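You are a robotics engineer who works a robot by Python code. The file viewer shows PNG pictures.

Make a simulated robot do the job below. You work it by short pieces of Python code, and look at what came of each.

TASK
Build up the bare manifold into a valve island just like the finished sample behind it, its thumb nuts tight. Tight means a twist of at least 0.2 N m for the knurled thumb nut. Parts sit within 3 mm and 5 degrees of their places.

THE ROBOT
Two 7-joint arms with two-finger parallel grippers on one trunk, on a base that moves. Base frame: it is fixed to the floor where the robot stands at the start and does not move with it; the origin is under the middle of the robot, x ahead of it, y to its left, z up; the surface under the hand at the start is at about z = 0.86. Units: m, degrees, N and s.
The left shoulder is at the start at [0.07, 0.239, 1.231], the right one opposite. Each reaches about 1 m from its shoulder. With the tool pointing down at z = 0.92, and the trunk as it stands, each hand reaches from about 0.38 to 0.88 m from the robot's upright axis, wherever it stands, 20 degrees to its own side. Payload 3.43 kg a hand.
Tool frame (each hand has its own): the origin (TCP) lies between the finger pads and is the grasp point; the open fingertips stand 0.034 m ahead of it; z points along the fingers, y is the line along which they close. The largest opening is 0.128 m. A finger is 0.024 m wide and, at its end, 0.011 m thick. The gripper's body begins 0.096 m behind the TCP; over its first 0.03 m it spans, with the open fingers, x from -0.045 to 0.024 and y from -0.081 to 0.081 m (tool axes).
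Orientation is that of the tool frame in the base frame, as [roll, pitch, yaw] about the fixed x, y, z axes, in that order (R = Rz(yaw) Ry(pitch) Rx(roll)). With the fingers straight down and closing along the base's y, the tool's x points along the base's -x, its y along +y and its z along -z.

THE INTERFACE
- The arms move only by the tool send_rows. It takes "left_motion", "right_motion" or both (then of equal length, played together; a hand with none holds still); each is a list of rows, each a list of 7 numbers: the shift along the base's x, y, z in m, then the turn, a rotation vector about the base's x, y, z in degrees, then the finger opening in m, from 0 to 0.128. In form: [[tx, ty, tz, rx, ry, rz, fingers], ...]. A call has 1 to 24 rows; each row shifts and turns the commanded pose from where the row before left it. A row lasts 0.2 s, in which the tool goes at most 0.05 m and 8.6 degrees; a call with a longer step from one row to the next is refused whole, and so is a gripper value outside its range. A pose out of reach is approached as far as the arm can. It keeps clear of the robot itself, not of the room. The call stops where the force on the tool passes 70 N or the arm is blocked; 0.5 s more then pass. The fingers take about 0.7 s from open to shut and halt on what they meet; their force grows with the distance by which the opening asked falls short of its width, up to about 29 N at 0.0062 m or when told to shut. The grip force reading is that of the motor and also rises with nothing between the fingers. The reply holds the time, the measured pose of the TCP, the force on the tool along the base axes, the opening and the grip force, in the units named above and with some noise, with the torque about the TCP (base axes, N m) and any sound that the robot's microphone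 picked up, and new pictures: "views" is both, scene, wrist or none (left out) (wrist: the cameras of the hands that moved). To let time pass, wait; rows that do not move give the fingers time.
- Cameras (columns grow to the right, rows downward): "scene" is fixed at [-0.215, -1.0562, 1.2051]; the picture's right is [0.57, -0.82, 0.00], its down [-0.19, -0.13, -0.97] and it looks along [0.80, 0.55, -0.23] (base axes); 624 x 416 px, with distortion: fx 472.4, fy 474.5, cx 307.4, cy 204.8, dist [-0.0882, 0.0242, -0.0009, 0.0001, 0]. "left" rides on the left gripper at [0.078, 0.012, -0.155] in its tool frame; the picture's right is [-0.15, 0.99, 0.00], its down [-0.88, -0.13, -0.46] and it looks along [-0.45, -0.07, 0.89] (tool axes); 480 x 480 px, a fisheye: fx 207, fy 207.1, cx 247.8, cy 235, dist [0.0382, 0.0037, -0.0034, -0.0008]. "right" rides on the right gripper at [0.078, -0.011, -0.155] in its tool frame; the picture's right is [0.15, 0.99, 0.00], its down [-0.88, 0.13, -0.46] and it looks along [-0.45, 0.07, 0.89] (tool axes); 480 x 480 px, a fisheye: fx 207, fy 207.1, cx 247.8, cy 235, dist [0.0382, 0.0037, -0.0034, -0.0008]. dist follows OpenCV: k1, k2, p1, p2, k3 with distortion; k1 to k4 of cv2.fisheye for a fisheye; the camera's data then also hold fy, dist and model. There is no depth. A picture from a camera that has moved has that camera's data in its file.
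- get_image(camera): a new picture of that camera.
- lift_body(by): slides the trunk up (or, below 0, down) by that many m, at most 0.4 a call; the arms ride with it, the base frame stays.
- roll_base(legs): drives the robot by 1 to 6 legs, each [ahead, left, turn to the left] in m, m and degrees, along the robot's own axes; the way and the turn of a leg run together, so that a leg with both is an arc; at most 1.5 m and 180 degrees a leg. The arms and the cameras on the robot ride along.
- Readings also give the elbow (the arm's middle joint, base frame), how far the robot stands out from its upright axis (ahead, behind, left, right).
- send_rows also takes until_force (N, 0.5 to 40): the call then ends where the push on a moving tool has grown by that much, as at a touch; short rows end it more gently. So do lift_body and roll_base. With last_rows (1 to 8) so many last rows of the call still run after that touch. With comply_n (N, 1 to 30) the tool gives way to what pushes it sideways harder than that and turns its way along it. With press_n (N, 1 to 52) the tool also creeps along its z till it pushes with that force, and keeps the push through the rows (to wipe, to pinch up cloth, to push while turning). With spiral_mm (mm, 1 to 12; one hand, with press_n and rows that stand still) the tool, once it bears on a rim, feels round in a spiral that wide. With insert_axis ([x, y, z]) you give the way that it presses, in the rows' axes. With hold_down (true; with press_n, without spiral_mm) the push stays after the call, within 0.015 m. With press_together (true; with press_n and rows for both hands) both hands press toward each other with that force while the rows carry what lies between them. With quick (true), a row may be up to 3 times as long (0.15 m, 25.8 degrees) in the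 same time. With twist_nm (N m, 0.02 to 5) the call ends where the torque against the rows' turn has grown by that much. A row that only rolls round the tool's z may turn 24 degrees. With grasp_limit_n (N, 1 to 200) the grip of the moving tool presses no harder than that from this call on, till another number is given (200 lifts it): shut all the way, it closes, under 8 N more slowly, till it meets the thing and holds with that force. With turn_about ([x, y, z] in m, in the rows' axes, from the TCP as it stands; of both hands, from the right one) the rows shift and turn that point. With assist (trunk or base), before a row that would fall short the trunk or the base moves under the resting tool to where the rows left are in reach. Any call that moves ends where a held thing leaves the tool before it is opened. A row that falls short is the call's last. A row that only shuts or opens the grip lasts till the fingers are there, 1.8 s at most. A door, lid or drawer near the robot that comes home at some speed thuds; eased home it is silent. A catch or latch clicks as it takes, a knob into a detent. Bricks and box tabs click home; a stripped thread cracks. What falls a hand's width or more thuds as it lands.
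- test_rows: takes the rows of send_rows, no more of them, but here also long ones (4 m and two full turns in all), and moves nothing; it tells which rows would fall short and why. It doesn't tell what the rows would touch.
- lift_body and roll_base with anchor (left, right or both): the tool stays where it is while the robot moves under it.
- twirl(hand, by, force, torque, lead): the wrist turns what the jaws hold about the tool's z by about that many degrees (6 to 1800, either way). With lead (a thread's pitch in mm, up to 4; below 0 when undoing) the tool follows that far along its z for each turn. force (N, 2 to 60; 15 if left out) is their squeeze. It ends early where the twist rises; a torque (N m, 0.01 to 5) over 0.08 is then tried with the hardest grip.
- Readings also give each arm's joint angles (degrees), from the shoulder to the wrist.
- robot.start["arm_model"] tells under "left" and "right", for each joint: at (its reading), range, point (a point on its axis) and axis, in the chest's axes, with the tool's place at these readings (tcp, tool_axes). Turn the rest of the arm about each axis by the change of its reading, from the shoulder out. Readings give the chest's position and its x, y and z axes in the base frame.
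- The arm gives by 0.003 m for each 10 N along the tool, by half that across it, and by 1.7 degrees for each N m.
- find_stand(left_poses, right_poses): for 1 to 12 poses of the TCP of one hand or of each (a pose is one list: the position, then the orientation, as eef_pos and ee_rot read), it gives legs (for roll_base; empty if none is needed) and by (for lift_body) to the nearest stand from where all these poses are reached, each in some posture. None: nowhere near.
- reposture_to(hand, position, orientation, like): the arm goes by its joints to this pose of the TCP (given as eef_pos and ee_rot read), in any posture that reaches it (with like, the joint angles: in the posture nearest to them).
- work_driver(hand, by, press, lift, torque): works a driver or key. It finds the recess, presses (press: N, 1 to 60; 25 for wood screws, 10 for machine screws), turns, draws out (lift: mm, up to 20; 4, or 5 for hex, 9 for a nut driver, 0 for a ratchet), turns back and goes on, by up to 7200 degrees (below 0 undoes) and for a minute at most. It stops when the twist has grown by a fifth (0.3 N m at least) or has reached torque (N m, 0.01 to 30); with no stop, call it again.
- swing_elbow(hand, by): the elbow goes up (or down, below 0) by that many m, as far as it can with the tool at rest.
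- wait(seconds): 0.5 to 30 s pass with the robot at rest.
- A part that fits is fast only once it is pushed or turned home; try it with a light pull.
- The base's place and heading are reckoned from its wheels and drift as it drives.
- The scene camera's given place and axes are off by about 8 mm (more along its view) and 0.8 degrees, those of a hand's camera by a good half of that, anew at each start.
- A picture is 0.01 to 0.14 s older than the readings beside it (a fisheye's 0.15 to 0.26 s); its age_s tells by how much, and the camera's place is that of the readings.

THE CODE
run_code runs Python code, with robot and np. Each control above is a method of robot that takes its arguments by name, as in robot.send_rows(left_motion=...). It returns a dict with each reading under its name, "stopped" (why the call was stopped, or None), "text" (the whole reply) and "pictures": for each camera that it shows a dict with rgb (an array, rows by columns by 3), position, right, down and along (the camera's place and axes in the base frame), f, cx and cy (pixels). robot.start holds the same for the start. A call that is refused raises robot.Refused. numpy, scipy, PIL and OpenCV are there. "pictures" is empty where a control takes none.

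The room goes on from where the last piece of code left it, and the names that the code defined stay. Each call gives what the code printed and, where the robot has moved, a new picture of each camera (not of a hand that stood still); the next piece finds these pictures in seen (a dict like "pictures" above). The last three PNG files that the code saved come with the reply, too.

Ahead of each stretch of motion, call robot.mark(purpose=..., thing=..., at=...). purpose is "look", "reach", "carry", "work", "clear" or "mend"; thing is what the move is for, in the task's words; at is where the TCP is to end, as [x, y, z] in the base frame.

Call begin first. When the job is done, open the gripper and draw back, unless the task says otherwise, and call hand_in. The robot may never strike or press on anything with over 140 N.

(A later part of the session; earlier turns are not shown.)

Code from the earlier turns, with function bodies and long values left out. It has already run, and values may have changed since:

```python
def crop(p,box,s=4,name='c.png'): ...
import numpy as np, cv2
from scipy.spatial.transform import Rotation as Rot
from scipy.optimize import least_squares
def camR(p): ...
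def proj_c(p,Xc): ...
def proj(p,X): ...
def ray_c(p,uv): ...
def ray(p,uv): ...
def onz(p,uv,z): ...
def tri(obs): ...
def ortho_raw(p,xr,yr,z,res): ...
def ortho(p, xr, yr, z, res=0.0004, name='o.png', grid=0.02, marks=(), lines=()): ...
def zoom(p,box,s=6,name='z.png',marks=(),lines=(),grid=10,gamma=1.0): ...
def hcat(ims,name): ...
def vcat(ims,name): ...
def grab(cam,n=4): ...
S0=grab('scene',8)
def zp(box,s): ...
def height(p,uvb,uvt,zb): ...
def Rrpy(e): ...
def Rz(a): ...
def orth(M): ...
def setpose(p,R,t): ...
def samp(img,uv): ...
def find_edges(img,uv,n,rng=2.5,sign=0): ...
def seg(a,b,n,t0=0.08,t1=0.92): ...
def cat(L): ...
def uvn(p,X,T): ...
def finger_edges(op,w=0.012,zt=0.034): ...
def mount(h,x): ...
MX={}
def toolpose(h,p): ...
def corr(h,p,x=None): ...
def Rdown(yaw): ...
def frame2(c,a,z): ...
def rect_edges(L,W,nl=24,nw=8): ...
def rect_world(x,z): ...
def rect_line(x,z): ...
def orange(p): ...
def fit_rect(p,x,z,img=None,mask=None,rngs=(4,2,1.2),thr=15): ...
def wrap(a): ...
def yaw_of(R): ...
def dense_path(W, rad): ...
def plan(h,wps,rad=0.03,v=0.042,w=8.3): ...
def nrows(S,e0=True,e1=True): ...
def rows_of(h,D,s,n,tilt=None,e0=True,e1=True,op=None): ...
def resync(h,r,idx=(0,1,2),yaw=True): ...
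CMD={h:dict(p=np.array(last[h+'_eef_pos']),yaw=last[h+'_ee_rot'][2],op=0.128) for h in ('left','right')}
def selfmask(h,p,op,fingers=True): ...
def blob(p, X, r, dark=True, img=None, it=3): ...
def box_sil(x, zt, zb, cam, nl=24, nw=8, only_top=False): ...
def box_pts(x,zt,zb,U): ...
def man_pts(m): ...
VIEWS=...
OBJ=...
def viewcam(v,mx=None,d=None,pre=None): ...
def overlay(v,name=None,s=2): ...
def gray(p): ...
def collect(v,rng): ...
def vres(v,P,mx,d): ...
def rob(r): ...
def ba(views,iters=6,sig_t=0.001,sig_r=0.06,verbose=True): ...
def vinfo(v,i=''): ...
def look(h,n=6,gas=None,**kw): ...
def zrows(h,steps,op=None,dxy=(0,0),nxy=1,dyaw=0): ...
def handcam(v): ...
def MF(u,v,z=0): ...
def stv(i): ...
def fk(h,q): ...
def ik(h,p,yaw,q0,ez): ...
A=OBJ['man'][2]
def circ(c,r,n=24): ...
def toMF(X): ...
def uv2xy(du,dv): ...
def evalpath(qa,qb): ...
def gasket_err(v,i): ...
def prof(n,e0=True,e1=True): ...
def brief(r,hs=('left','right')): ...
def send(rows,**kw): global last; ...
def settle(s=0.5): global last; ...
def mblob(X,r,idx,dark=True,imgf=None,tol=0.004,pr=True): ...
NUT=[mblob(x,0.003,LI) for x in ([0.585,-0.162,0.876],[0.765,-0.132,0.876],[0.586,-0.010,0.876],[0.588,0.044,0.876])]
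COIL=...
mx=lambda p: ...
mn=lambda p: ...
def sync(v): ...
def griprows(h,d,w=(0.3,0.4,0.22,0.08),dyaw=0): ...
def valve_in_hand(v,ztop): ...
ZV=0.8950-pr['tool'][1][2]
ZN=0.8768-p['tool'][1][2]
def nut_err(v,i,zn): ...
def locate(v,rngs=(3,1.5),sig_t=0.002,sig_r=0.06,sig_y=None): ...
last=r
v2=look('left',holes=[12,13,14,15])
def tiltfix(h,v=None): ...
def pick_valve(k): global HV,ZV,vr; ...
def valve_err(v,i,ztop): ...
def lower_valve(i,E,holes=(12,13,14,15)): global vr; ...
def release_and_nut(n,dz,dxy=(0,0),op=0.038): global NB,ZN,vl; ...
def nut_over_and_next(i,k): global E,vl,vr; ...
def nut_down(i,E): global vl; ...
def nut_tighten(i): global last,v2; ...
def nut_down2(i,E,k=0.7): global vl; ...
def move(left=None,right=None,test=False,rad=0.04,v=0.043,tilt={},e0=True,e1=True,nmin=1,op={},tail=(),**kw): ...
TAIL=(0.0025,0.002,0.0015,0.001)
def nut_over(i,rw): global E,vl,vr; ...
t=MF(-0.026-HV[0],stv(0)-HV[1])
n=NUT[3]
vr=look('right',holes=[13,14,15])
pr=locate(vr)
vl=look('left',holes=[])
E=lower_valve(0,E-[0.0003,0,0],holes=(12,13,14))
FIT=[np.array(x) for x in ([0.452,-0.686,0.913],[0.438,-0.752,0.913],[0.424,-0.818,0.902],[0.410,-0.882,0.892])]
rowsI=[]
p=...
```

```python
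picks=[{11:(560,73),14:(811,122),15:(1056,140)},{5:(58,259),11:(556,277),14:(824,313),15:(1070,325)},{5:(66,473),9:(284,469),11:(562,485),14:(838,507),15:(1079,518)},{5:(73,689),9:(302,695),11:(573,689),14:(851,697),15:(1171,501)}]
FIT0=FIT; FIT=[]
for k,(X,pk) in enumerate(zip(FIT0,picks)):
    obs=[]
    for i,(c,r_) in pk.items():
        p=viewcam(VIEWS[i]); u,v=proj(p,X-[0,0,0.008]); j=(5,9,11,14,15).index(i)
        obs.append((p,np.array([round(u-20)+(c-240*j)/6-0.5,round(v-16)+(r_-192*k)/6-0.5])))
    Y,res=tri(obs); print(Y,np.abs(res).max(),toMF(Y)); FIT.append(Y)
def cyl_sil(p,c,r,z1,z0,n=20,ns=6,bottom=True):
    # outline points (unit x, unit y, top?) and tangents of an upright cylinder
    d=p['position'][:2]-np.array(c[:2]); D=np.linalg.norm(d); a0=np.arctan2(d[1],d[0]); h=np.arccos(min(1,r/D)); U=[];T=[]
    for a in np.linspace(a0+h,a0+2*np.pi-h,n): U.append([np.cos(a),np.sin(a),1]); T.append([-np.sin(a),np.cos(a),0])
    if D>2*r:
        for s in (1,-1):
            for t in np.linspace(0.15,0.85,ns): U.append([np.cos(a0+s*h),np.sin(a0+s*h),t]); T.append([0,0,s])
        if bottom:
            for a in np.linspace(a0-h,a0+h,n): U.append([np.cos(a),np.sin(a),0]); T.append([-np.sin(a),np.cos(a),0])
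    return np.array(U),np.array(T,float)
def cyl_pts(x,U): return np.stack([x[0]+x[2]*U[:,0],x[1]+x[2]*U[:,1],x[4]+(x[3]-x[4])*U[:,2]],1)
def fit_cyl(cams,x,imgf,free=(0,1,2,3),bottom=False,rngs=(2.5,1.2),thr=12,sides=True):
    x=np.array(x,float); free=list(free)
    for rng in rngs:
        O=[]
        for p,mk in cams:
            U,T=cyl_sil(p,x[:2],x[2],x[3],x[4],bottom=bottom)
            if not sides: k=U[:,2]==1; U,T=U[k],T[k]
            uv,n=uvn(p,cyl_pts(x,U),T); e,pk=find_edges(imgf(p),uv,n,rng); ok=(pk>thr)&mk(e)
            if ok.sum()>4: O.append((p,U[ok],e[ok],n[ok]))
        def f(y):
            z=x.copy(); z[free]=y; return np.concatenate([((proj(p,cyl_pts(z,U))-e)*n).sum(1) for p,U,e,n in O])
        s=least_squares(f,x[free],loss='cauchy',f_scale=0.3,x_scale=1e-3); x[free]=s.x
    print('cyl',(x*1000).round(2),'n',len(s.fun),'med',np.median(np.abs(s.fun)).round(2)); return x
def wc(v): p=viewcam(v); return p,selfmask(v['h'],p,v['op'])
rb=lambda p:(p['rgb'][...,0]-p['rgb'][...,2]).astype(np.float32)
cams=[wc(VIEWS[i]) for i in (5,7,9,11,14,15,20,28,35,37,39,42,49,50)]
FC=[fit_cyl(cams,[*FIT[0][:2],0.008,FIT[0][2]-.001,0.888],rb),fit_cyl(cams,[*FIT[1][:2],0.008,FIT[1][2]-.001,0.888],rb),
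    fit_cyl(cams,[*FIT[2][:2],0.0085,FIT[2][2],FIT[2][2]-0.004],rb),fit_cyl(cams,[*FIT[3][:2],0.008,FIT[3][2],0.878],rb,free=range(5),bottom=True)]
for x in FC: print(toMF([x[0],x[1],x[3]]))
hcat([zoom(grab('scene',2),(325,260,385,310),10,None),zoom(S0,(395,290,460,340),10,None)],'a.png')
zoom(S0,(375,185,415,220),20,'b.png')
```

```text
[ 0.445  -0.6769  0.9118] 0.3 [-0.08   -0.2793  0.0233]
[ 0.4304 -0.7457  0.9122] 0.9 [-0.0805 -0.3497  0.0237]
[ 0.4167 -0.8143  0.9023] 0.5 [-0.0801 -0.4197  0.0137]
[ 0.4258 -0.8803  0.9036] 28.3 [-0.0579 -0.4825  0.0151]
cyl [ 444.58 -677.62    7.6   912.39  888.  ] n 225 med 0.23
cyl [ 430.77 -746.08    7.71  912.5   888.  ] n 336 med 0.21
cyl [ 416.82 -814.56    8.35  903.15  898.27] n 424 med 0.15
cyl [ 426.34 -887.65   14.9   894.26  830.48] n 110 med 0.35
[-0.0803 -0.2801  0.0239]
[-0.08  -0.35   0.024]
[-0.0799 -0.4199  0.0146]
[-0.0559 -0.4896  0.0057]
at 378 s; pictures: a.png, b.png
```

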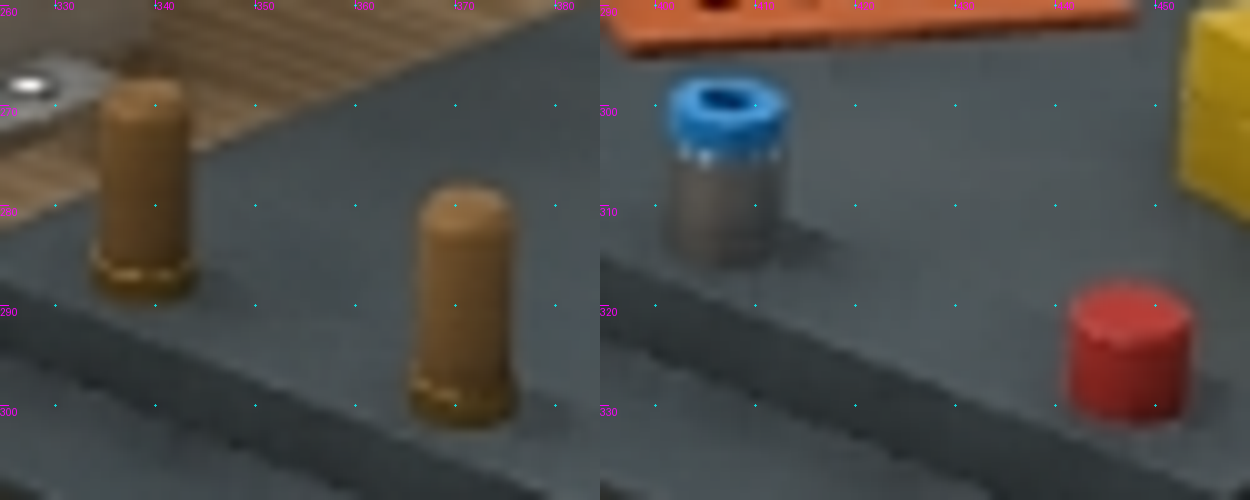

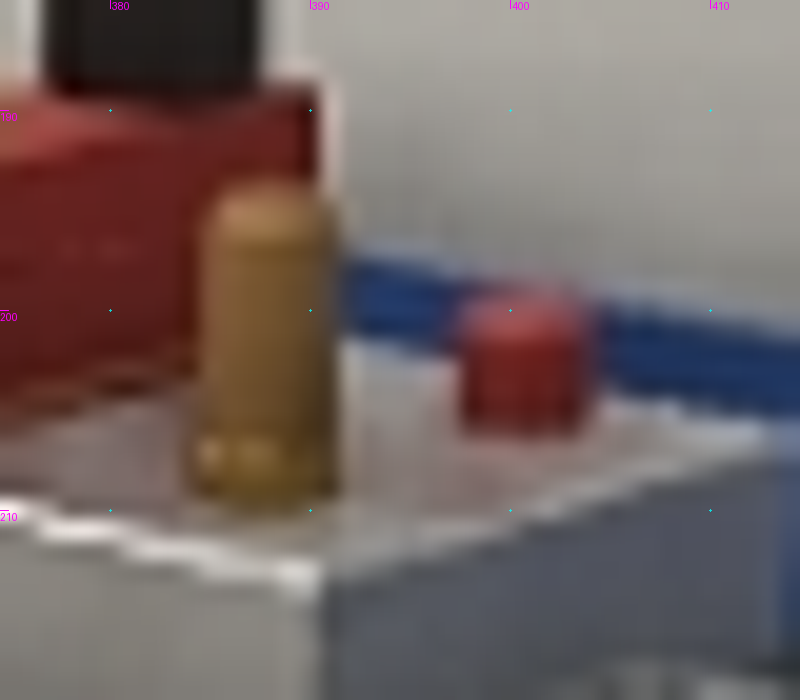

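```python
FC[3]=fit_cyl(cams,[*MF(-0.08,-0.49)[:2],0.008,0.892,0.878],rb,free=range(5),bottom=True); print(toMF([*FC[3][:2],FC[3][3]]))
release_and_nut(NUT[3],-0.0008,(0.0002,0.0001))
f=FC[0]
nut_over(0,[(None,None,1.02),(f[0],f[1],1.02,A,0.032),(None,None,0.945)])
```

```text
cyl [ 402.63 -882.93    8.22  891.97  879.57] n 624 med 0.12
[-0.0801 -0.4897  0.0034]
 l d [-0.02  0.   -0.06] [-0.9 -0.3  0.7] vs read [ 0.5 -0.5 -0.5] vs cmd [-0.1 -1.9 -1. ] matL:41/0.31
  tool [0.5882 0.0398 0.921 ] [-179.93   -0.2  -101.54] MF [-83.81 451.48  32.44]
nut [0.5885 0.0431 0.8768] 102.74128 0.0033936277546105682
t 380.0 stopped: None
  left [0.5892, 0.0432, 0.9023] [-179.9, -0.1, -101.4] F [0.0, -0.3, 0.6] T [0.01, 0.0, -0.02] op 0.0226 g 17.1 q [ 73  73 -83 114 -99  83 -49] ez 1.1847 | m-c [ 0.6 -1.8 -1.2] 0.19
  right [0.595, -0.3387, 0.931] [179.9, -0.2, -11.6] F [0.3, 0.5, -0.7] T [0.01, 0.01, 0.0] op 0.0378 g 0.1 q [  80    7  -86   90 -100   93   83] ez 1.1594 | m-c [-1.2  0.3 -0.1] -0.04
 l d [-0.01 -0.01  0.02] [ 0.2 -0.   2.2] vs read [ 0.1 -0.3  0.1] vs cmd [ 0.7 -2.1 -1.1] matL:37/0.25
  tool [0.5893 0.0429 0.9024] [-179.91   -0.31 -101.66] MF [-83.35 454.71  13.88]
nut in hand [  0.1857   0.0922 -25.6066] 91.437256 0.003366968475542175
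 r d [0.   0.01 0.03] [-2.  -0.5  0.8] vs read [ 1.  -0.5 -0.2] vs cmd [-0.2 -0.3 -0.3] matL:15/0.29 matR:13/0.33 man:6/0.21
  tool [ 0.596  -0.3392  0.9308] [179.84  -0.06 -11.56] MF [ 0.   81.78 42.31]
t 385.5 stopped: None
  left [0.5697, -0.3321, 0.9813] [179.8, 0.1, -11.8] F [0.2, -0.3, -0.2] T [0.0, -0.01, 0.01] op 0.0226 g 17.4 q [ 82  26 -82 109 -95  96  81] ez 1.185 | m-c [-0.7  1.3  0.3] -0.21
  right [0.4444, -0.6775, 0.9455] [-180.0, 0.0, -11.6] F [0.7, 0.3, 0.0] T [0.01, 0.0, -0.01] op 0.0319 g 0.0 q [ 76  58 -80 125 -98  92  67] ez 1.1743 | m-c [-0.2  0.1  0.5] -0.01
 l d [-0.03 -0.03  0.03] [0.3 0.1 0.6] vs read [0.9 0.6 0.1] vs cmd [-0.3  2.3  0.6] matL:50/0.44 matR:7/0.29 man:8/0.39
  tool [ 0.5702 -0.3312  0.9816] [179.79  -0.08 -11.86] MF [-26.92  84.48  93.07]
nut in hand [ -0.013    0.2891 -25.6066] 3.11 err mm [-0.88  2.24 56.46]
at 386 s; pictures: scene, right, left
```

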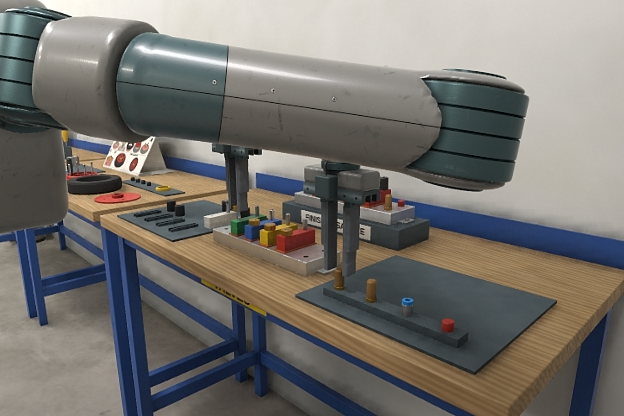

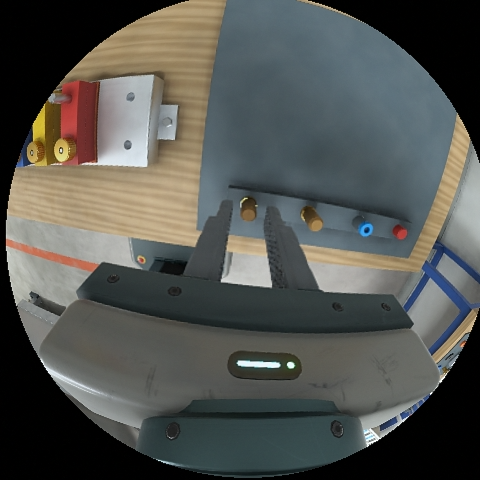

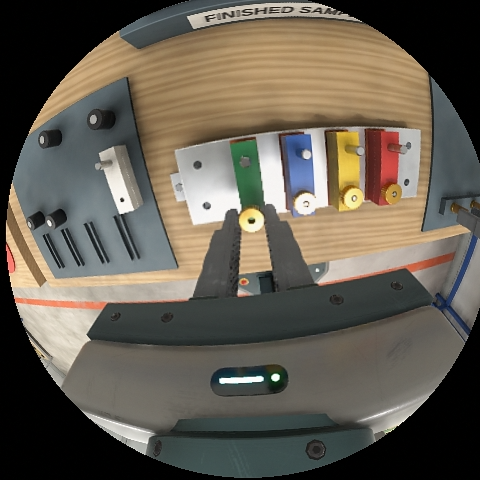

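```python
r=send(zrows('left',[-0.0015,-0.002,-0.002,-0.0015,-0.001],dxy=0.9*uv2xy(0.0007,-0.0022),nxy=2)); settle()
vl=look('left',holes=[12,13,14]); p=locate(vl); E=nut_err(vl,0,ZN)
if np.hypot(E[0]+0.00025,E[1])<0.0012:
    E=nut_down2(0,E,0.8)
    if abs(E[2]-0.0372)<0.0018: nut_tighten(0)
```

```text
t 387.4 stopped: None
  left [0.5705, -0.3315, 0.9736] [179.8, 0.1, -11.8] F [0.0, 0.1, -0.6] T [0.01, 0.03, 0.0] op 0.0226 g 17.1 q [ 82  26 -82 109 -96  96  81] ez 1.1801 | m-c [-0.1  4.   0.6] -0.21
 l d [-0.    0.01 -0.02] [-0.9  0.2  0. ] vs read [-0.1 -1.3  0.5] vs cmd [-0.4  2.7  1. ] matL:47/0.47 matR:7/0.54 man:6/0.73
  tool [ 0.5703 -0.3328  0.974 ] [179.81  -0.11 -11.87] MF [-26.47  82.85  85.48]
nut in hand [ -0.0207   0.2233 -25.6066] 3.1 err mm [-0.43  0.56 48.87]
t 391.1 stopped: stopped in row 14 (left hand): the force on the tool changed by as much as was asked; the commanded pose now lies on the row's line, as far along as the tool got
  left [0.5701, -0.3348, 0.9629] [179.9, 0.1, -11.8] F [-1.5, 1.0, 0.4] T [0.06, 0.02, -0.03] op 0.0226 g 17.1 q [ 81  26 -83 109 -97  95  81] ez 1.1736 | m-c [-0.6  1.2  7.5] -0.21
 l d [-0.06 -0.02 -0.02] [-0.5 -0.5  0.1] vs read [-0.1  1.3  0.2] vs cmd [-0.7  2.5  0.2] matL:42/0.47 matR:7/0.56 man:8/0.14
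  tool [ 0.57   -0.3335  0.9631] [179.86  -0.18 -11.87] MF [-26.63  82.16  74.61]
nut in hand [ -0.7068   0.1114 -25.6066] 2.54 err mm [-1.22 -0.21 38.  ]
t 394.7 stopped: None
  left [0.5709, -0.3341, 0.9621] [180.0, 0.2, 115.6] F [1.7, 0.0, 3.2] T [0.02, 0.01, -0.01] op 0.0226 g 17.1 q [  85   26  -89  109  -95   90 -152] ez 1.2049 | m-c [ 0.2  1.9 -0.1] 0.19
t 457.3 stopped: the twist at the wrist rose to the torque asked for
  >> fingers rolled: 1235.0
  >> strokes: 10
  >> stopped: the twist at the wrist rose to the torque asked for
  left [0.5711, -0.3326, 0.9594] [-179.4, 0.0, -161.5] F [0.3, 0.3, 0.9] T [-0.01, -0.01, -0.01] op 0.0354 g 0.1 q [ 78  26 -80 109 -99  97 -70] ez 1.1607 | m-c [ 0.4  3.4 -2.7] 83.09
 l d [-0.01  0.   -0.26] [-1.9  2.   0.9] vs read [-0.7  0.9  0.7] vs cmd [-0.7  0.9  0.7] matL:33/0.29 matR:10/0.47 man:4/0.24
  tool [ 0.5704 -0.3317  0.9601] [-179.28   -0.22 -161.93] MF [-26.61  84.02  71.54]
at 457 s; pictures: scene, left, a.png, b.png
```

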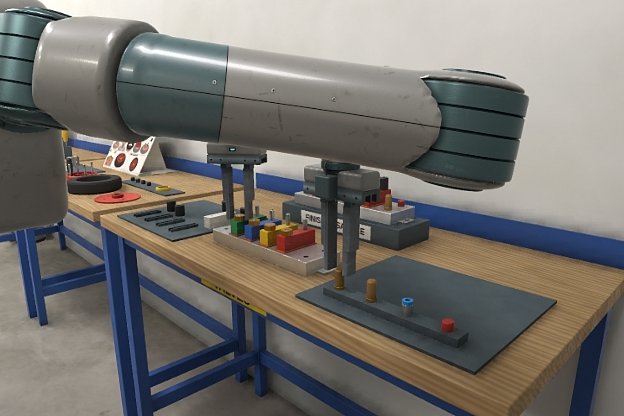

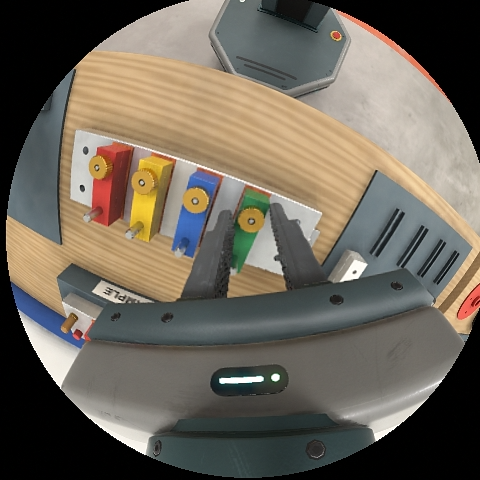

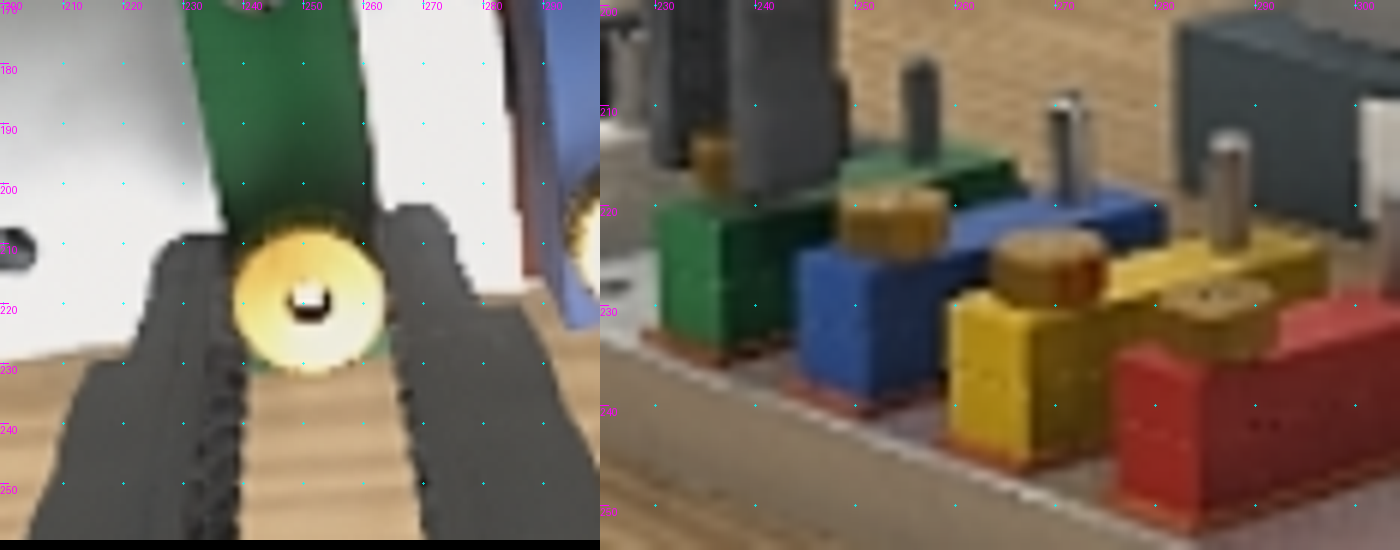

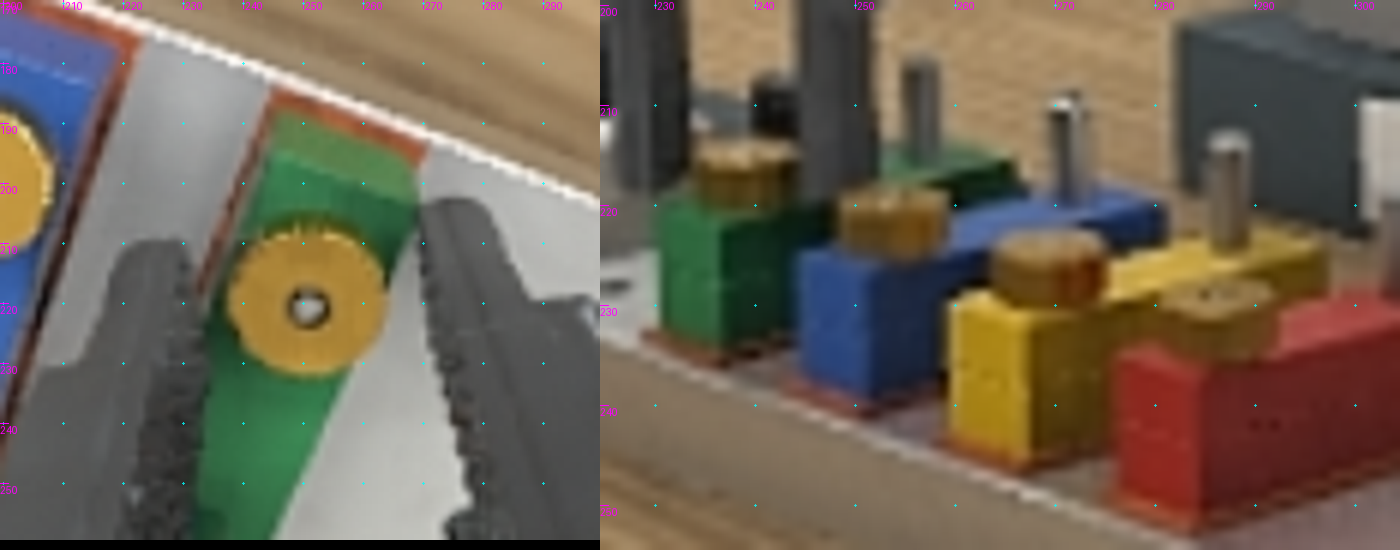

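```python
FN=['silencer','silencer','push-in fitting','red plug']; FZ=[0.9225,0.9225,0.917,0.9155]
def part_in_hand(v,k,x0):
    hc=handcam(v); mk=selfmask(v['h'],hc,0,False)
    return fit_cyl([(hc,mk)],x0,rb,free=(0,1,2),bottom=(k==3))
def pick_fit(k):
    global vr,PH,PZ
    vr=look('right',holes=[14,15]); pr=locate(vr); t=pr['tool'][1]
    f=fit_cyl([wc(vr)],FC[k],rb,free=(0,1),bottom=(k==3)); tgt=(f[:2]+FC[k][:2])/2
    robot.mark(purpose='reach',thing=FN[k],at=[float(tgt[0]),float(tgt[1]),FZ[k]])
    rows=griprows('right',np.r_[tgt,FZ[k]]-t,w=(0.15,0.3,0.3,0.17,0.08))
    for j,a in enumerate((0.5,0.5,0,0,0)): rows['right'][j][:2]=[float(q) for q in (tgt-t[:2])*a]
    r=send(rows,grasp_limit_n=200)
    vr=look('right',holes=[14,15]); pr=locate(vr); sync(vr); R,t=pr['tool']; PZ=t[2]
    c=Rdown(0)@R.T@(np.r_[FC[k][:2],FC[k][3]]-t); print('expected in hand',c*1000)
    PH=part_in_hand(vr,k,[c[0],0,FC[k][2],FC[k][3]-PZ,FC[k][4]-PZ])
sync(v2); CMD['left']['yaw']+=wrap(last['left_ee_rot'][2]-CMD['left']['yaw'])
pick_fit(0)
P_=man_pts(OBJ['man'])[13]
robot.mark(purpose='carry',thing='silencer',at=[float(P_[0]),float(P_[1]),0.932])
if 0.012<last['right_opening']<0.018:
    r=send(zrows('right',[0.0015,0.003,0.004,0.005,0.005,0.005,0.005]),until_force=12)
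    vr=look('right',holes=[14,15]); pr=locate(vr); PH=part_in_hand(vr,0,PH)
    hcat([zoom(pr,(200,170,300,260),6,None),zoom(grab('scene',3),(315,235,365,295),12,None,gamma=0.7)],'a.png')
```

```text
r d [ 0.01 -0.05  0.15] [-1.2 -0.5  0.3] vs read [ 0.2 -0.4 -0.1] vs cmd [ 0.1 -0.2  0.4] matR:58/0.53 man:4/1.46
  tool [ 0.4446 -0.6778  0.9454] [179.96  -0.   -11.6 ] MF [ -80.17 -280.3    56.86]
cyl [ 445.14 -677.55    7.6   912.39  888.  ] n 31 med 0.14
t 459.1 stopped: None
  right [0.4449, -0.6767, 0.921] [-179.9, 0.2, -11.5] F [-0.1, -1.3, 1.2] T [-0.01, -0.03, -0.01] op 0.0148 g 28.7 q [  73   58  -81  124 -101   90   66] ez 1.1673 | m-c [ 0.1  0.7 -1.1] 0.09
 r d [ 0.04 -0.05  0.03] [-1.1 -1.5  0.8] vs read [ 0.2 -0.7  1.2] vs cmd [ 0.3 -0.   0.1] matR:54/0.56 man:4/0.75
  tool [ 0.4451 -0.6774  0.9222] [-179.9     0.    -11.58] MF [ -79.78 -279.86   33.65]
expected in hand [-0.479  -0.2974 -9.7942]
cyl [ -0.59   0.59   7.41  -9.79 -34.18] n 12 med 0.1
t 460.9 stopped: None
  right [0.4458, -0.6775, 0.9515] [-179.9, 0.1, -11.5] F [-0.1, -0.7, -0.1] T [0.01, 0.01, 0.02] op 0.0147 g 29.4 q [ 76  58 -80 124 -98  93  67] ez 1.1774 | m-c [ 0.7 -0.1  0.8] 0.08
 r d [ 0.04 -0.02  0.02] [-2.1 -1.4 -1.8] vs read [-1.  -1.1 -4. ] vs cmd [-0.3 -1.2 -3.2] matR:58/0.50 man:4/0.75
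  tool [ 0.4448 -0.6786  0.9475] [-179.86   -0.03  -11.61] MF [ -79.8  -281.07   58.95]
cyl [ -0.61   0.39   7.29  -9.79 -34.18] n 12 med 0.07
at 461 s; pictures: scene, right, a.png
```

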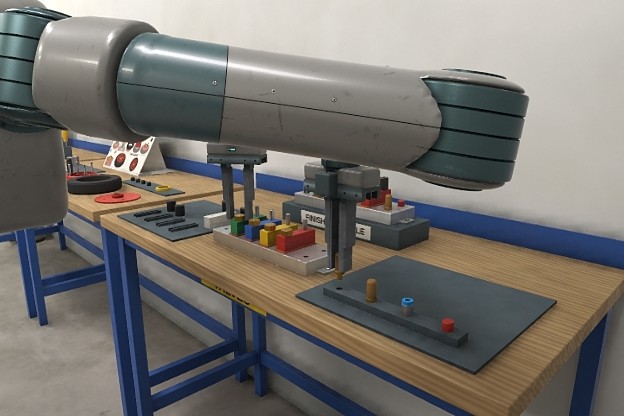

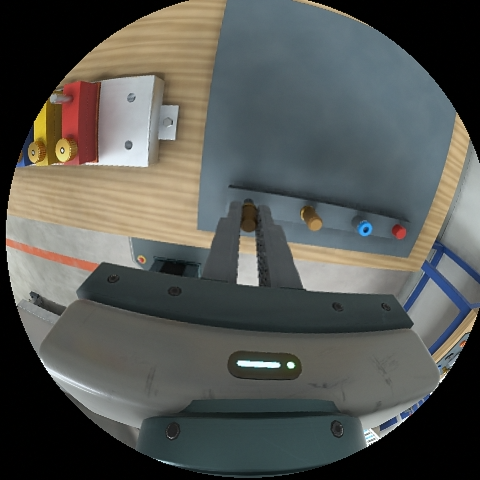

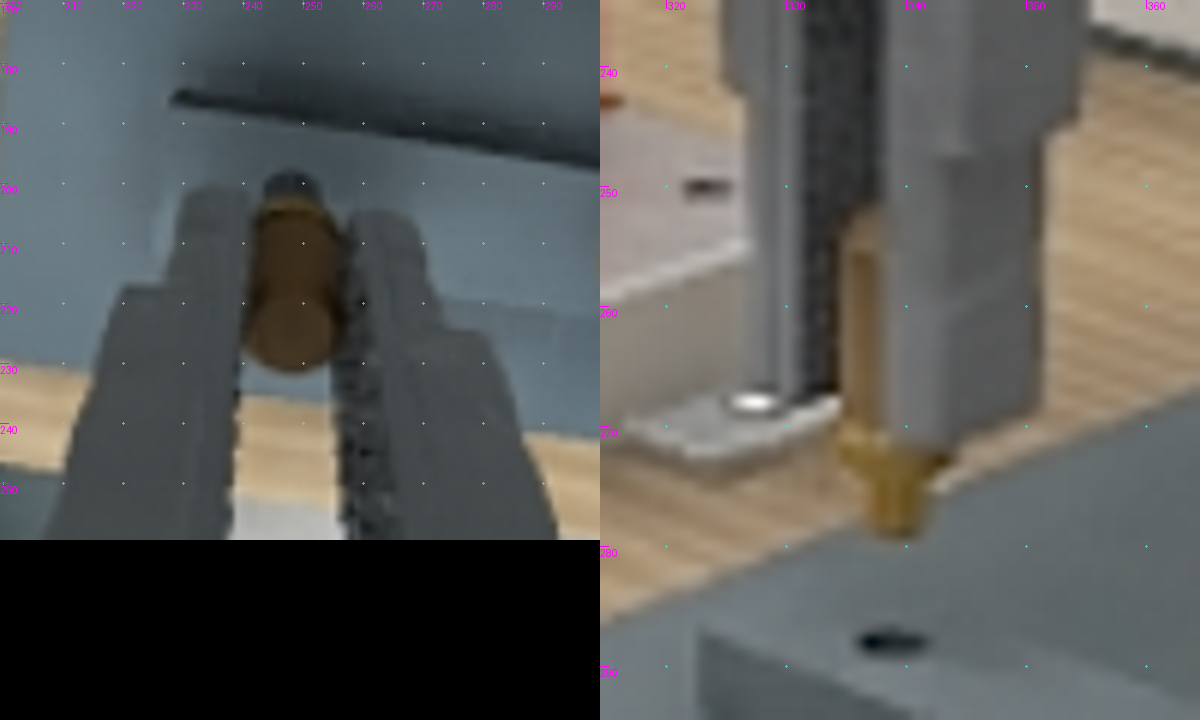

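```python
LI2=[i for i,v in enumerate(VIEWS) if v['h']=='left' and i>1 and v.get('O')]
COIL=[mblob(x,0.006,LI2,False,tol=0.005) for x in COIL]
def port_err(v,j,ph,zsh):
    R,t=viewcam(v)['tool']; E=toMF(t+R@Rdown(0)@[ph[0],ph[1],zsh-0.010])-toMF(man_pts(OBJ['man'])[j]); print('stem tip err mm',(E*1000).round(2)); return E
PH[1]=0.00025; ZS=0.8796-PZ
t=P_[:2]-uv2xy(PH[0],PH[1]); c=COIL[3]
r=move(right=[(None,None,1.03),(t[0],t[1],1.035,A),(None,None,0.951)],left=[(None,None,1.005),(c[0],c[1],1.0,285,0.042),(None,None,0.935)],v=0.045,tail=TAIL,tilt={'right':tiltfix('right',vr),'left':tiltfix('left',v2)})
settle()
vr=look('right',holes=[12,13]); pr=locate(vr); part_in_hand(vr,0,PH); E=port_err(vr,13,PH,ZS)
vl=look('left',holes=[]); p=locate(vl)
zoom(pr,(170,150,450,310),5,'b.png',marks=man_pts(OBJ['man'])[12:])
```

```text
[ 0.7494 -0.188   0.8977] r 6.0 [2, 4, 6, 8, 10, 12, 27, 29, 33, 36, 38, 51, 56, 57, 58, 64, 66, 69, 70, 80, 81, 82] maxres 0.7
[ 0.7849 -0.0819  0.8975] r 6.0 [2, 4, 6, 8, 10, 13, 25, 26, 33, 51, 53, 54, 64, 66, 67, 75, 77, 78, 80] maxres 1.2
[ 0.6693 -0.0058  0.8981] r 6.0 [2, 10, 12, 27, 29, 33, 56, 57, 58, 64, 66, 67, 69, 70, 75, 77, 78, 80, 81, 82] maxres 1.1
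[0.6933 0.0603 0.899 ] r 6.0 [10, 27, 75, 77, 78, 80] maxres 0.5
t 466.0 stopped: None
  left [0.6923, 0.0586, 0.9356] [-179.9, 0.0, -75.4] F [-0.1, 0.6, 0.2] T [0.04, 0.0, -0.01] op 0.0411 g 0.1 q [ 72  64 -74  94 -98  90 -36] ez 1.176 | m-c [-1.  -1.7  0.6] -0.4
  right [0.6325, -0.2874, 0.9525] [180.0, 0.1, -11.5] F [-0.3, -0.2, -0.2] T [0.0, 0.01, 0.0] op 0.0147 g 28.5 q [ 83  -1 -86  77 -98  92  78] ez 1.1824 | m-c [-1.1  0.6  1.5] 0.09
 r d [ 0.01 -0.    0.02] [-1.  -0.3  0.9] vs read [ 0.2  0.2 -0.6] vs cmd [-0.9  0.8  0.9] matL:27/0.60 matR:18/0.43
  tool [ 0.6327 -0.2872  0.9519] [179.97   0.06 -11.56] MF [ 25.52 140.12  63.41]
Traceback (most recent call last):
  File "code70", line 10, in <module>
    vr=look('right',holes=[12,13]); pr=locate(vr); part_in_hand(vr,0,PH); E=port_err(vr,13,PH,ZS)
                                                   ~~~~~~~~~~~~^^^^^^^^^
  File "code69", line 5, in part_in_hand
    return fit_cyl([(hc,mk)],x0,rb,free=(0,1,2),bottom=(k==3))
  File "code66", line 32, in fit_cyl
    s=least_squares(f,x[free],loss='cauchy',f_scale=0.3,x_scale=1e-3); x[free]=s.x
  File "code66", line 31, in f
    z=x.copy(); z[free]=y; return np.concatenate([((proj(p,cyl_pts(z,U))-e)*n).sum(1) for p,U,e,n in O])
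                                  ~~~~~~~~~~~~~~^^^^^^^^^^^^^^^^^^^^^^^^^^^^^^^^^^^^^^^^^^^^^^^^^^^^^^^^
ValueError: need at least one array to concatenate
at 466 s; pictures: scene, right, left
```

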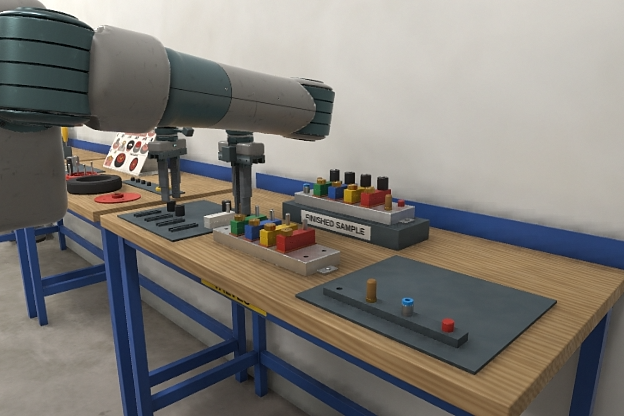

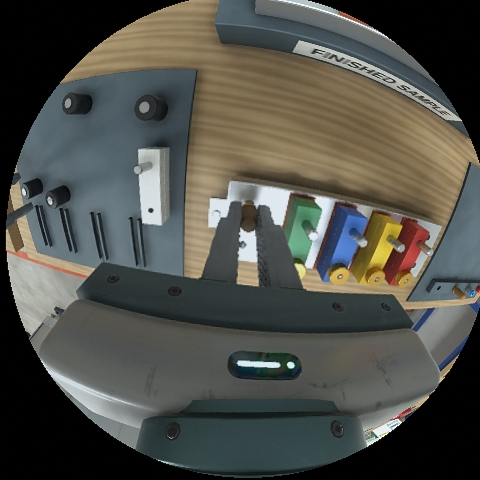

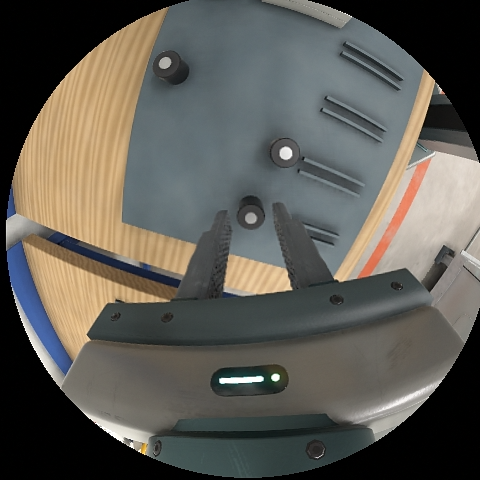

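```python
def mtop_U():
    vs=np.r_[np.linspace(-0.158,-0.102,10),np.linspace(0.102,0.158,10),[c+d for c in (-0.055,0,0.055) for d in (-0.006,0,0.006)]]
    U=[[1,0,v,0] for v in vs]+[[-1,0,v,0] for v in vs[:20]]+[[0,s,0,u] for s in (1,-1) for u in np.linspace(-0.044,0.044,14)]
    return np.array(U,float)
MU=mtop_U()
def mtop_pts(U,d):
    u=np.where(U[:,0]>0,d[0],np.where(U[:,0]<0,d[1],U[:,3])); v=np.where(U[:,1]>0,d[2],np.where(U[:,1]<0,d[3],U[:,2]))
    m=OBJ['man']; return frame2(m[:2],m[2],m[3])(np.stack([u,v,0*u],1))
def mtop_obs(v,d,rng):
    p,mk=wc(v); T=np.stack([MU[:,1],-MU[:,0],0*MU[:,0]],1)@Rz(OBJ['man'][2]).T
    uv,n=uvn(p,mtop_pts(MU,d),T); e,pk=find_edges(gray(p),uv,n,rng)
    a=samp(p['rgb'],e+2*n); b=samp(p['rgb'],e-2*n)
    wood=lambda c:(c[:,0]>c[:,2]+12)&(c[:,2]>0.42*c[:,0])&(c[:,1]>0.7*c[:,0]); alu=lambda c:(c.max(1)-c.min(1)<22)&(c.min(1)>100)
    ok=mk(e)&(pk>10)&((wood(a)&alu(b))|(wood(b)&alu(a))); return MU[ok],e[ok],n[ok]
MD=np.array([0.049,-0.049,0.163,-0.163])
for rng in (3,1.5):
    O=[(viewcam(VIEWS[i]),*mtop_obs(VIEWS[i],MD,rng)) for i in (10,15,20,27,32,39,43,50,56,63,69,74,80)]
    s=least_squares(lambda d:np.concatenate([((proj(p,mtop_pts(U,d))-e)*n).sum(1) for p,U,e,n in O]),MD,loss='cauchy',f_scale=0.3,x_scale=1e-3); MD=s.x
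print(MD*1000,len(s.fun),np.median(np.abs(s.fun)))
def locate2(v,sig_t=0.002,sig_r=0.06):
    v['fing']=False
    for rng in (3,1.3):
        collect(v,rng); U,e,n=mtop_obs(v,MD,rng)
        def f(d):
            R=vres(v,OBJ,MX[v['h']],np.r_[d,0])+[((proj(viewcam(v,d=d),mtop_pts(U,MD))-e)*n).sum(1)/0.2]
            return np.r_[rob(np.concatenate(R)/(3 if rng>2 else 1)),d[:3]/np.radians(sig_r),d[3:]/sig_t]
        v['d']=least_squares(f,v['d'],x_scale=1e-3).x
    p=viewcam(v); vinfo(v); R,t=p['tool']
    print('  edges',len(U),np.median(np.abs(((proj(p,mtop_pts(U,MD))-e)*n).sum(1))).round(2),'tool',t,Rot.from_matrix(R).as_euler('xyz',degrees=True).round(2),'MF',(toMF(t)*1000).round(2))
    return p
pr=locate2(vr); E=port_err(vr,13,PH,ZS)
hc=handcam(vr)
hcat([zoom(pr,(200,170,300,270),6,None,lines=[circ(X,0.0046) for X in man_pts(OBJ['man'])[12:14]]),zoom(hc,(222,190,272,240),12,None,lines=[circ([PH[0],PH[1],PH[3]],0.0074),circ([PH[0],PH[1],ZS],0.009)],gamma=0.7)],'a.png')
vl=look('left',holes=[]); p=locate(vl)
```

```text
[  49.5823  -49.1959  163.6048 -163.346 ] 836 0.1869548339075917
 r d [ 0.09  0.07 -0.01] [-1.2 -1.3  0.5] vs read [ 0.1 -0.9 -1. ] vs cmd [-1.1 -0.2  0.5] matL:27/0.42 matR:17/0.50
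  edges 49 0.16 tool [ 0.6326 -0.2883  0.9515] [-179.97    0.15  -11.59] MF [ 25.59 139.07  62.99]
stem tip err mm [-1.14 -0.41 10.41]
 l d [-0.05  0.03  0.  ] [-0.1 -1.4 -0.1] vs read [ 0.6 -0.8  0. ] vs cmd [-0.4 -2.3  0.5] matL:58/0.50
  tool [0.6929 0.058  0.9355] [-179.91   -0.13  -75.47] MF [ 15.1  490.37  47.02]
at 466 s; pictures: a.png
```

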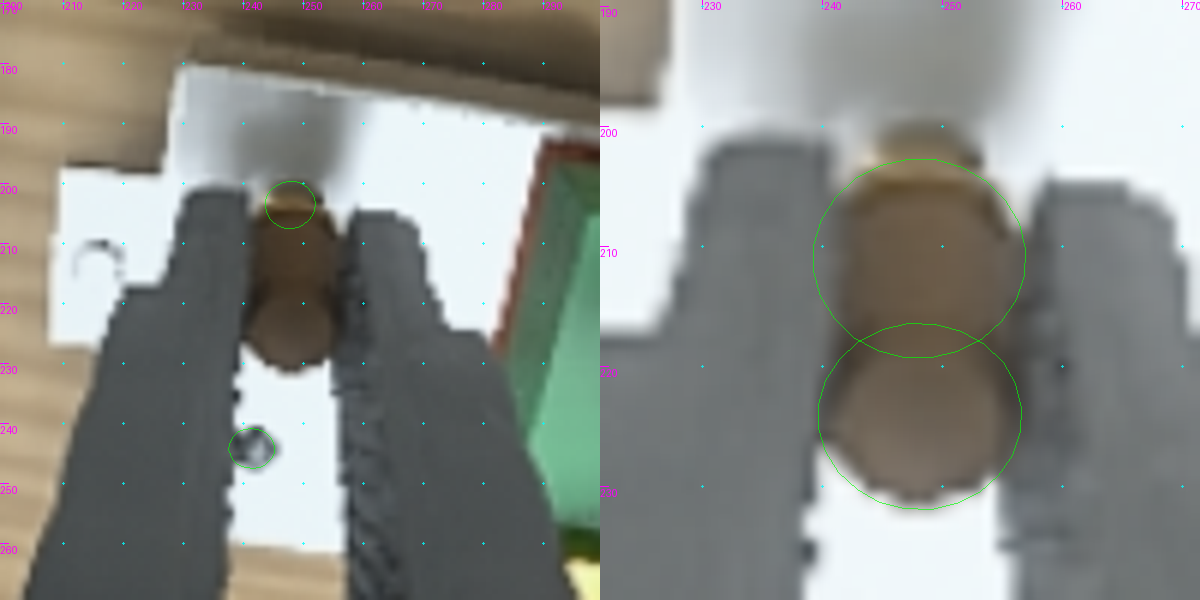

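```python
steps=[-0.0008,-0.0015,-0.002,-0.002]+[-0.0012]*17
r=send(zrows('right',steps,dxy=uv2xy(0.0009,0.0),nxy=1),until_force=8)
vr=look('right',holes=[]); pr=locate2(vr); E=port_err(vr,13,PH,ZS)
hcat([zoom(pr,(200,170,300,270),6,None),zoom(grab('scene',2),(210,185,270,245),10,None)],'a.png')
```

```text
t 470.6 stopped: stopped in row 18 (right hand): the force on the tool changed by as much as was asked; the commanded pose now lies on the row's line, as far along as the tool got
  >> heard: snap
  right [0.6332, -0.2881, 0.9317] [180.0, 0.3, -11.5] F [-2.4, 0.8, 0.9] T [0.02, 0.05, -0.03] op 0.0147 g 29.1 q [ 81  -1 -87  76 -99  91  78] ez 1.171 | m-c [-1.3  0.1  7.4] 0.09
 r d [0.08 0.06 0.04] [-0.3 -1.7  1.1] vs read [-0.1 -0.3  0.2] vs cmd [-1.4 -0.2  0.2] matL:23/0.55 matR:17/0.36
  edges 48 0.18 tool [ 0.6331 -0.2884  0.9319] [179.99   0.28 -11.62] MF [ 26.11 138.98  43.34]
stem tip err mm [-0.73 -0.53 -9.23]
at 471 s; pictures: scene, right, a.png
```

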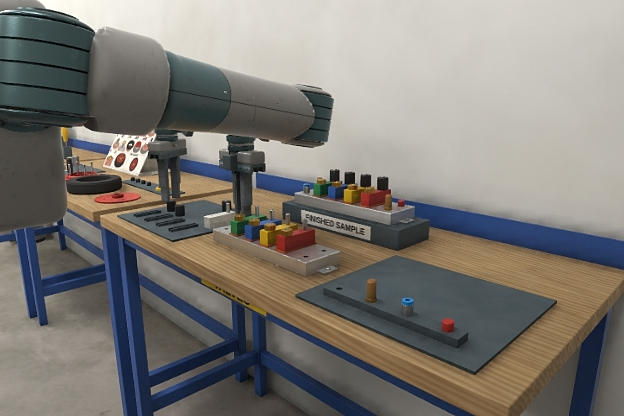

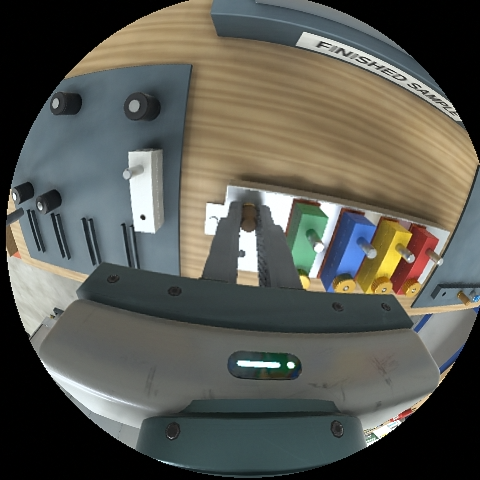

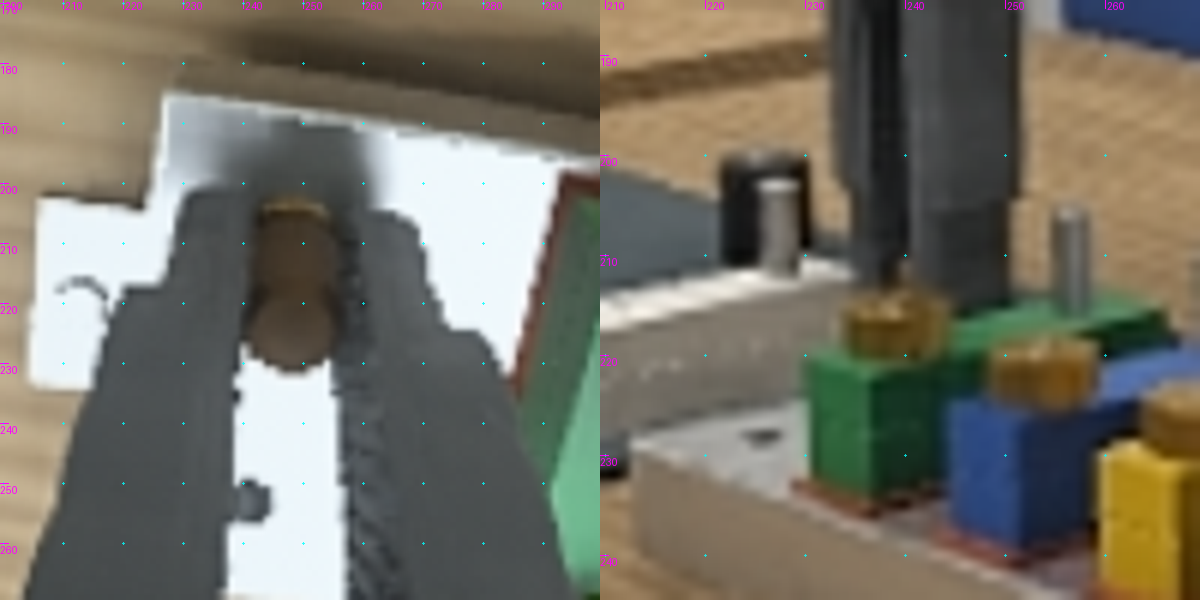

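```python
robot.mark(purpose='work',thing='silencer',at=[float(P_[0]),float(P_[1]),0.932])
r=send(zrows('right',[0.0007,0.0007,0,0,0,0]))
print([ (k,v) for k,v in r.items() if 'mean' in k])
vr=look('right',holes=[]); pr=locate2(vr); E=port_err(vr,13,PH,ZS)
```

```text
t 471.9 stopped: None
  right [0.6332, -0.2882, 0.9317] [180.0, 0.3, -11.5] F [-3.1, 2.7, -5.2] T [0.04, 0.02, -0.02] op 0.0147 g 28.8 q [ 81  -1 -87  76 -99  91  78] ez 1.1718 | m-c [-1.3  0.  -1.4] 0.09
[('left_mean force', [-0.16, -0.18, 0.26]), ('right_mean force', [-3.18, 1.53, -3.44])]
 r d [0.09 0.05 0.03] [-0.3 -1.8  1. ] vs read [-0.1 -0.3  0.1] vs cmd [-1.4 -0.3 -1.3] matL:23/0.45 matR:17/0.61
  edges 48 0.2 tool [ 0.6331 -0.2885  0.9318] [-179.98    0.28  -11.61] MF [ 26.14 138.97  43.28]
stem tip err mm [-0.7  -0.52 -9.3 ]
at 472 s; pictures: scene
```

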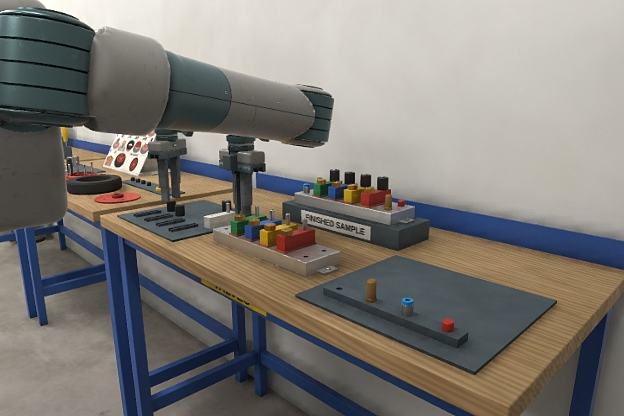

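```python
for i,v in enumerate(VIEWS):
    if i>40 and v['h']=='left': print(i,toMF(viewcam(v)['tool'][1]),round(yaw_of(viewcam(v)['tool'][0])),end=' | ')
print()
lc=[wc(VIEWS[i]) for i in (33,36,64,67,75,78,len(VIEWS)-3)]
CC=fit_cyl(lc,[*COIL[2][:2],0.013,0.8956,0.8656],gray,free=range(5),bottom=True)
rowsI=[]
for i in (43,56,69,80,83):
    p=viewcam(VIEWS[i]); ims=[]
    for s_ in range(4):
        X=MF(0.026,stv(s_),0.0573); ims.append(ortho(p,(X[0]-.012,X[0]+.012),(X[1]-.014,X[1]+.014),X[2],0.0001,None,grid=0,lines=[circ(X,0.0046)]))
    rowsI.append(hcat(ims,None))
vcat(rowsI,'a.png')
```

```text
43 [-0.0242 -0.0831  0.0946] -12 | 44 [-0.0253 -0.0827  0.074 ] -12 | 45 [-0.0258 -0.0829  0.0738] 116 | 46 [-0.0258 -0.0814  0.0735] 118 | 47 [-0.0262 -0.0813  0.0704] -161 | 51 [0.1236 0.3169 0.0362] -12 | 53 [0.1235 0.3165 0.0363] -12 | 54 [0.1264 0.3193 0.0146] -12 | 56 [-0.026  -0.0256  0.0961] -12 | 57 [-0.0272 -0.0303  0.0827] -12 | 58 [-0.0254 -0.027   0.0847] -12 | 59 [-0.0253 -0.0273  0.0753] -12 | 60 [-0.0257 -0.0273  0.0719] -163 | 64 [-0.0757  0.3997  0.0348] -101 | 66 [-0.0758  0.3996  0.0347] -101 | 67 [-0.075   0.4014  0.0134] -101 | 69 [-0.0246  0.027   0.0919] -12 | 70 [-0.0261  0.0271  0.0738] -12 | 71 [-0.0265  0.0274  0.0694] -162 | 75 [-0.0838  0.4519  0.0325] -102 | 77 [-0.0838  0.4515  0.0324] -102 | 78 [-0.0834  0.4547  0.0139] -102 | 80 [-0.0269  0.0845  0.0931] -12 | 81 [-0.0265  0.0829  0.0855] -12 | 82 [-0.0266  0.0822  0.0746] -12 | 83 [-0.0266  0.084   0.0715] -162 | 88 [0.0151 0.4904 0.047 ] -75 | 
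cyl [669.44  -5.93  13.73 895.11 865.41] n 321 med 0.26
at 472 s; pictures: a.png
```

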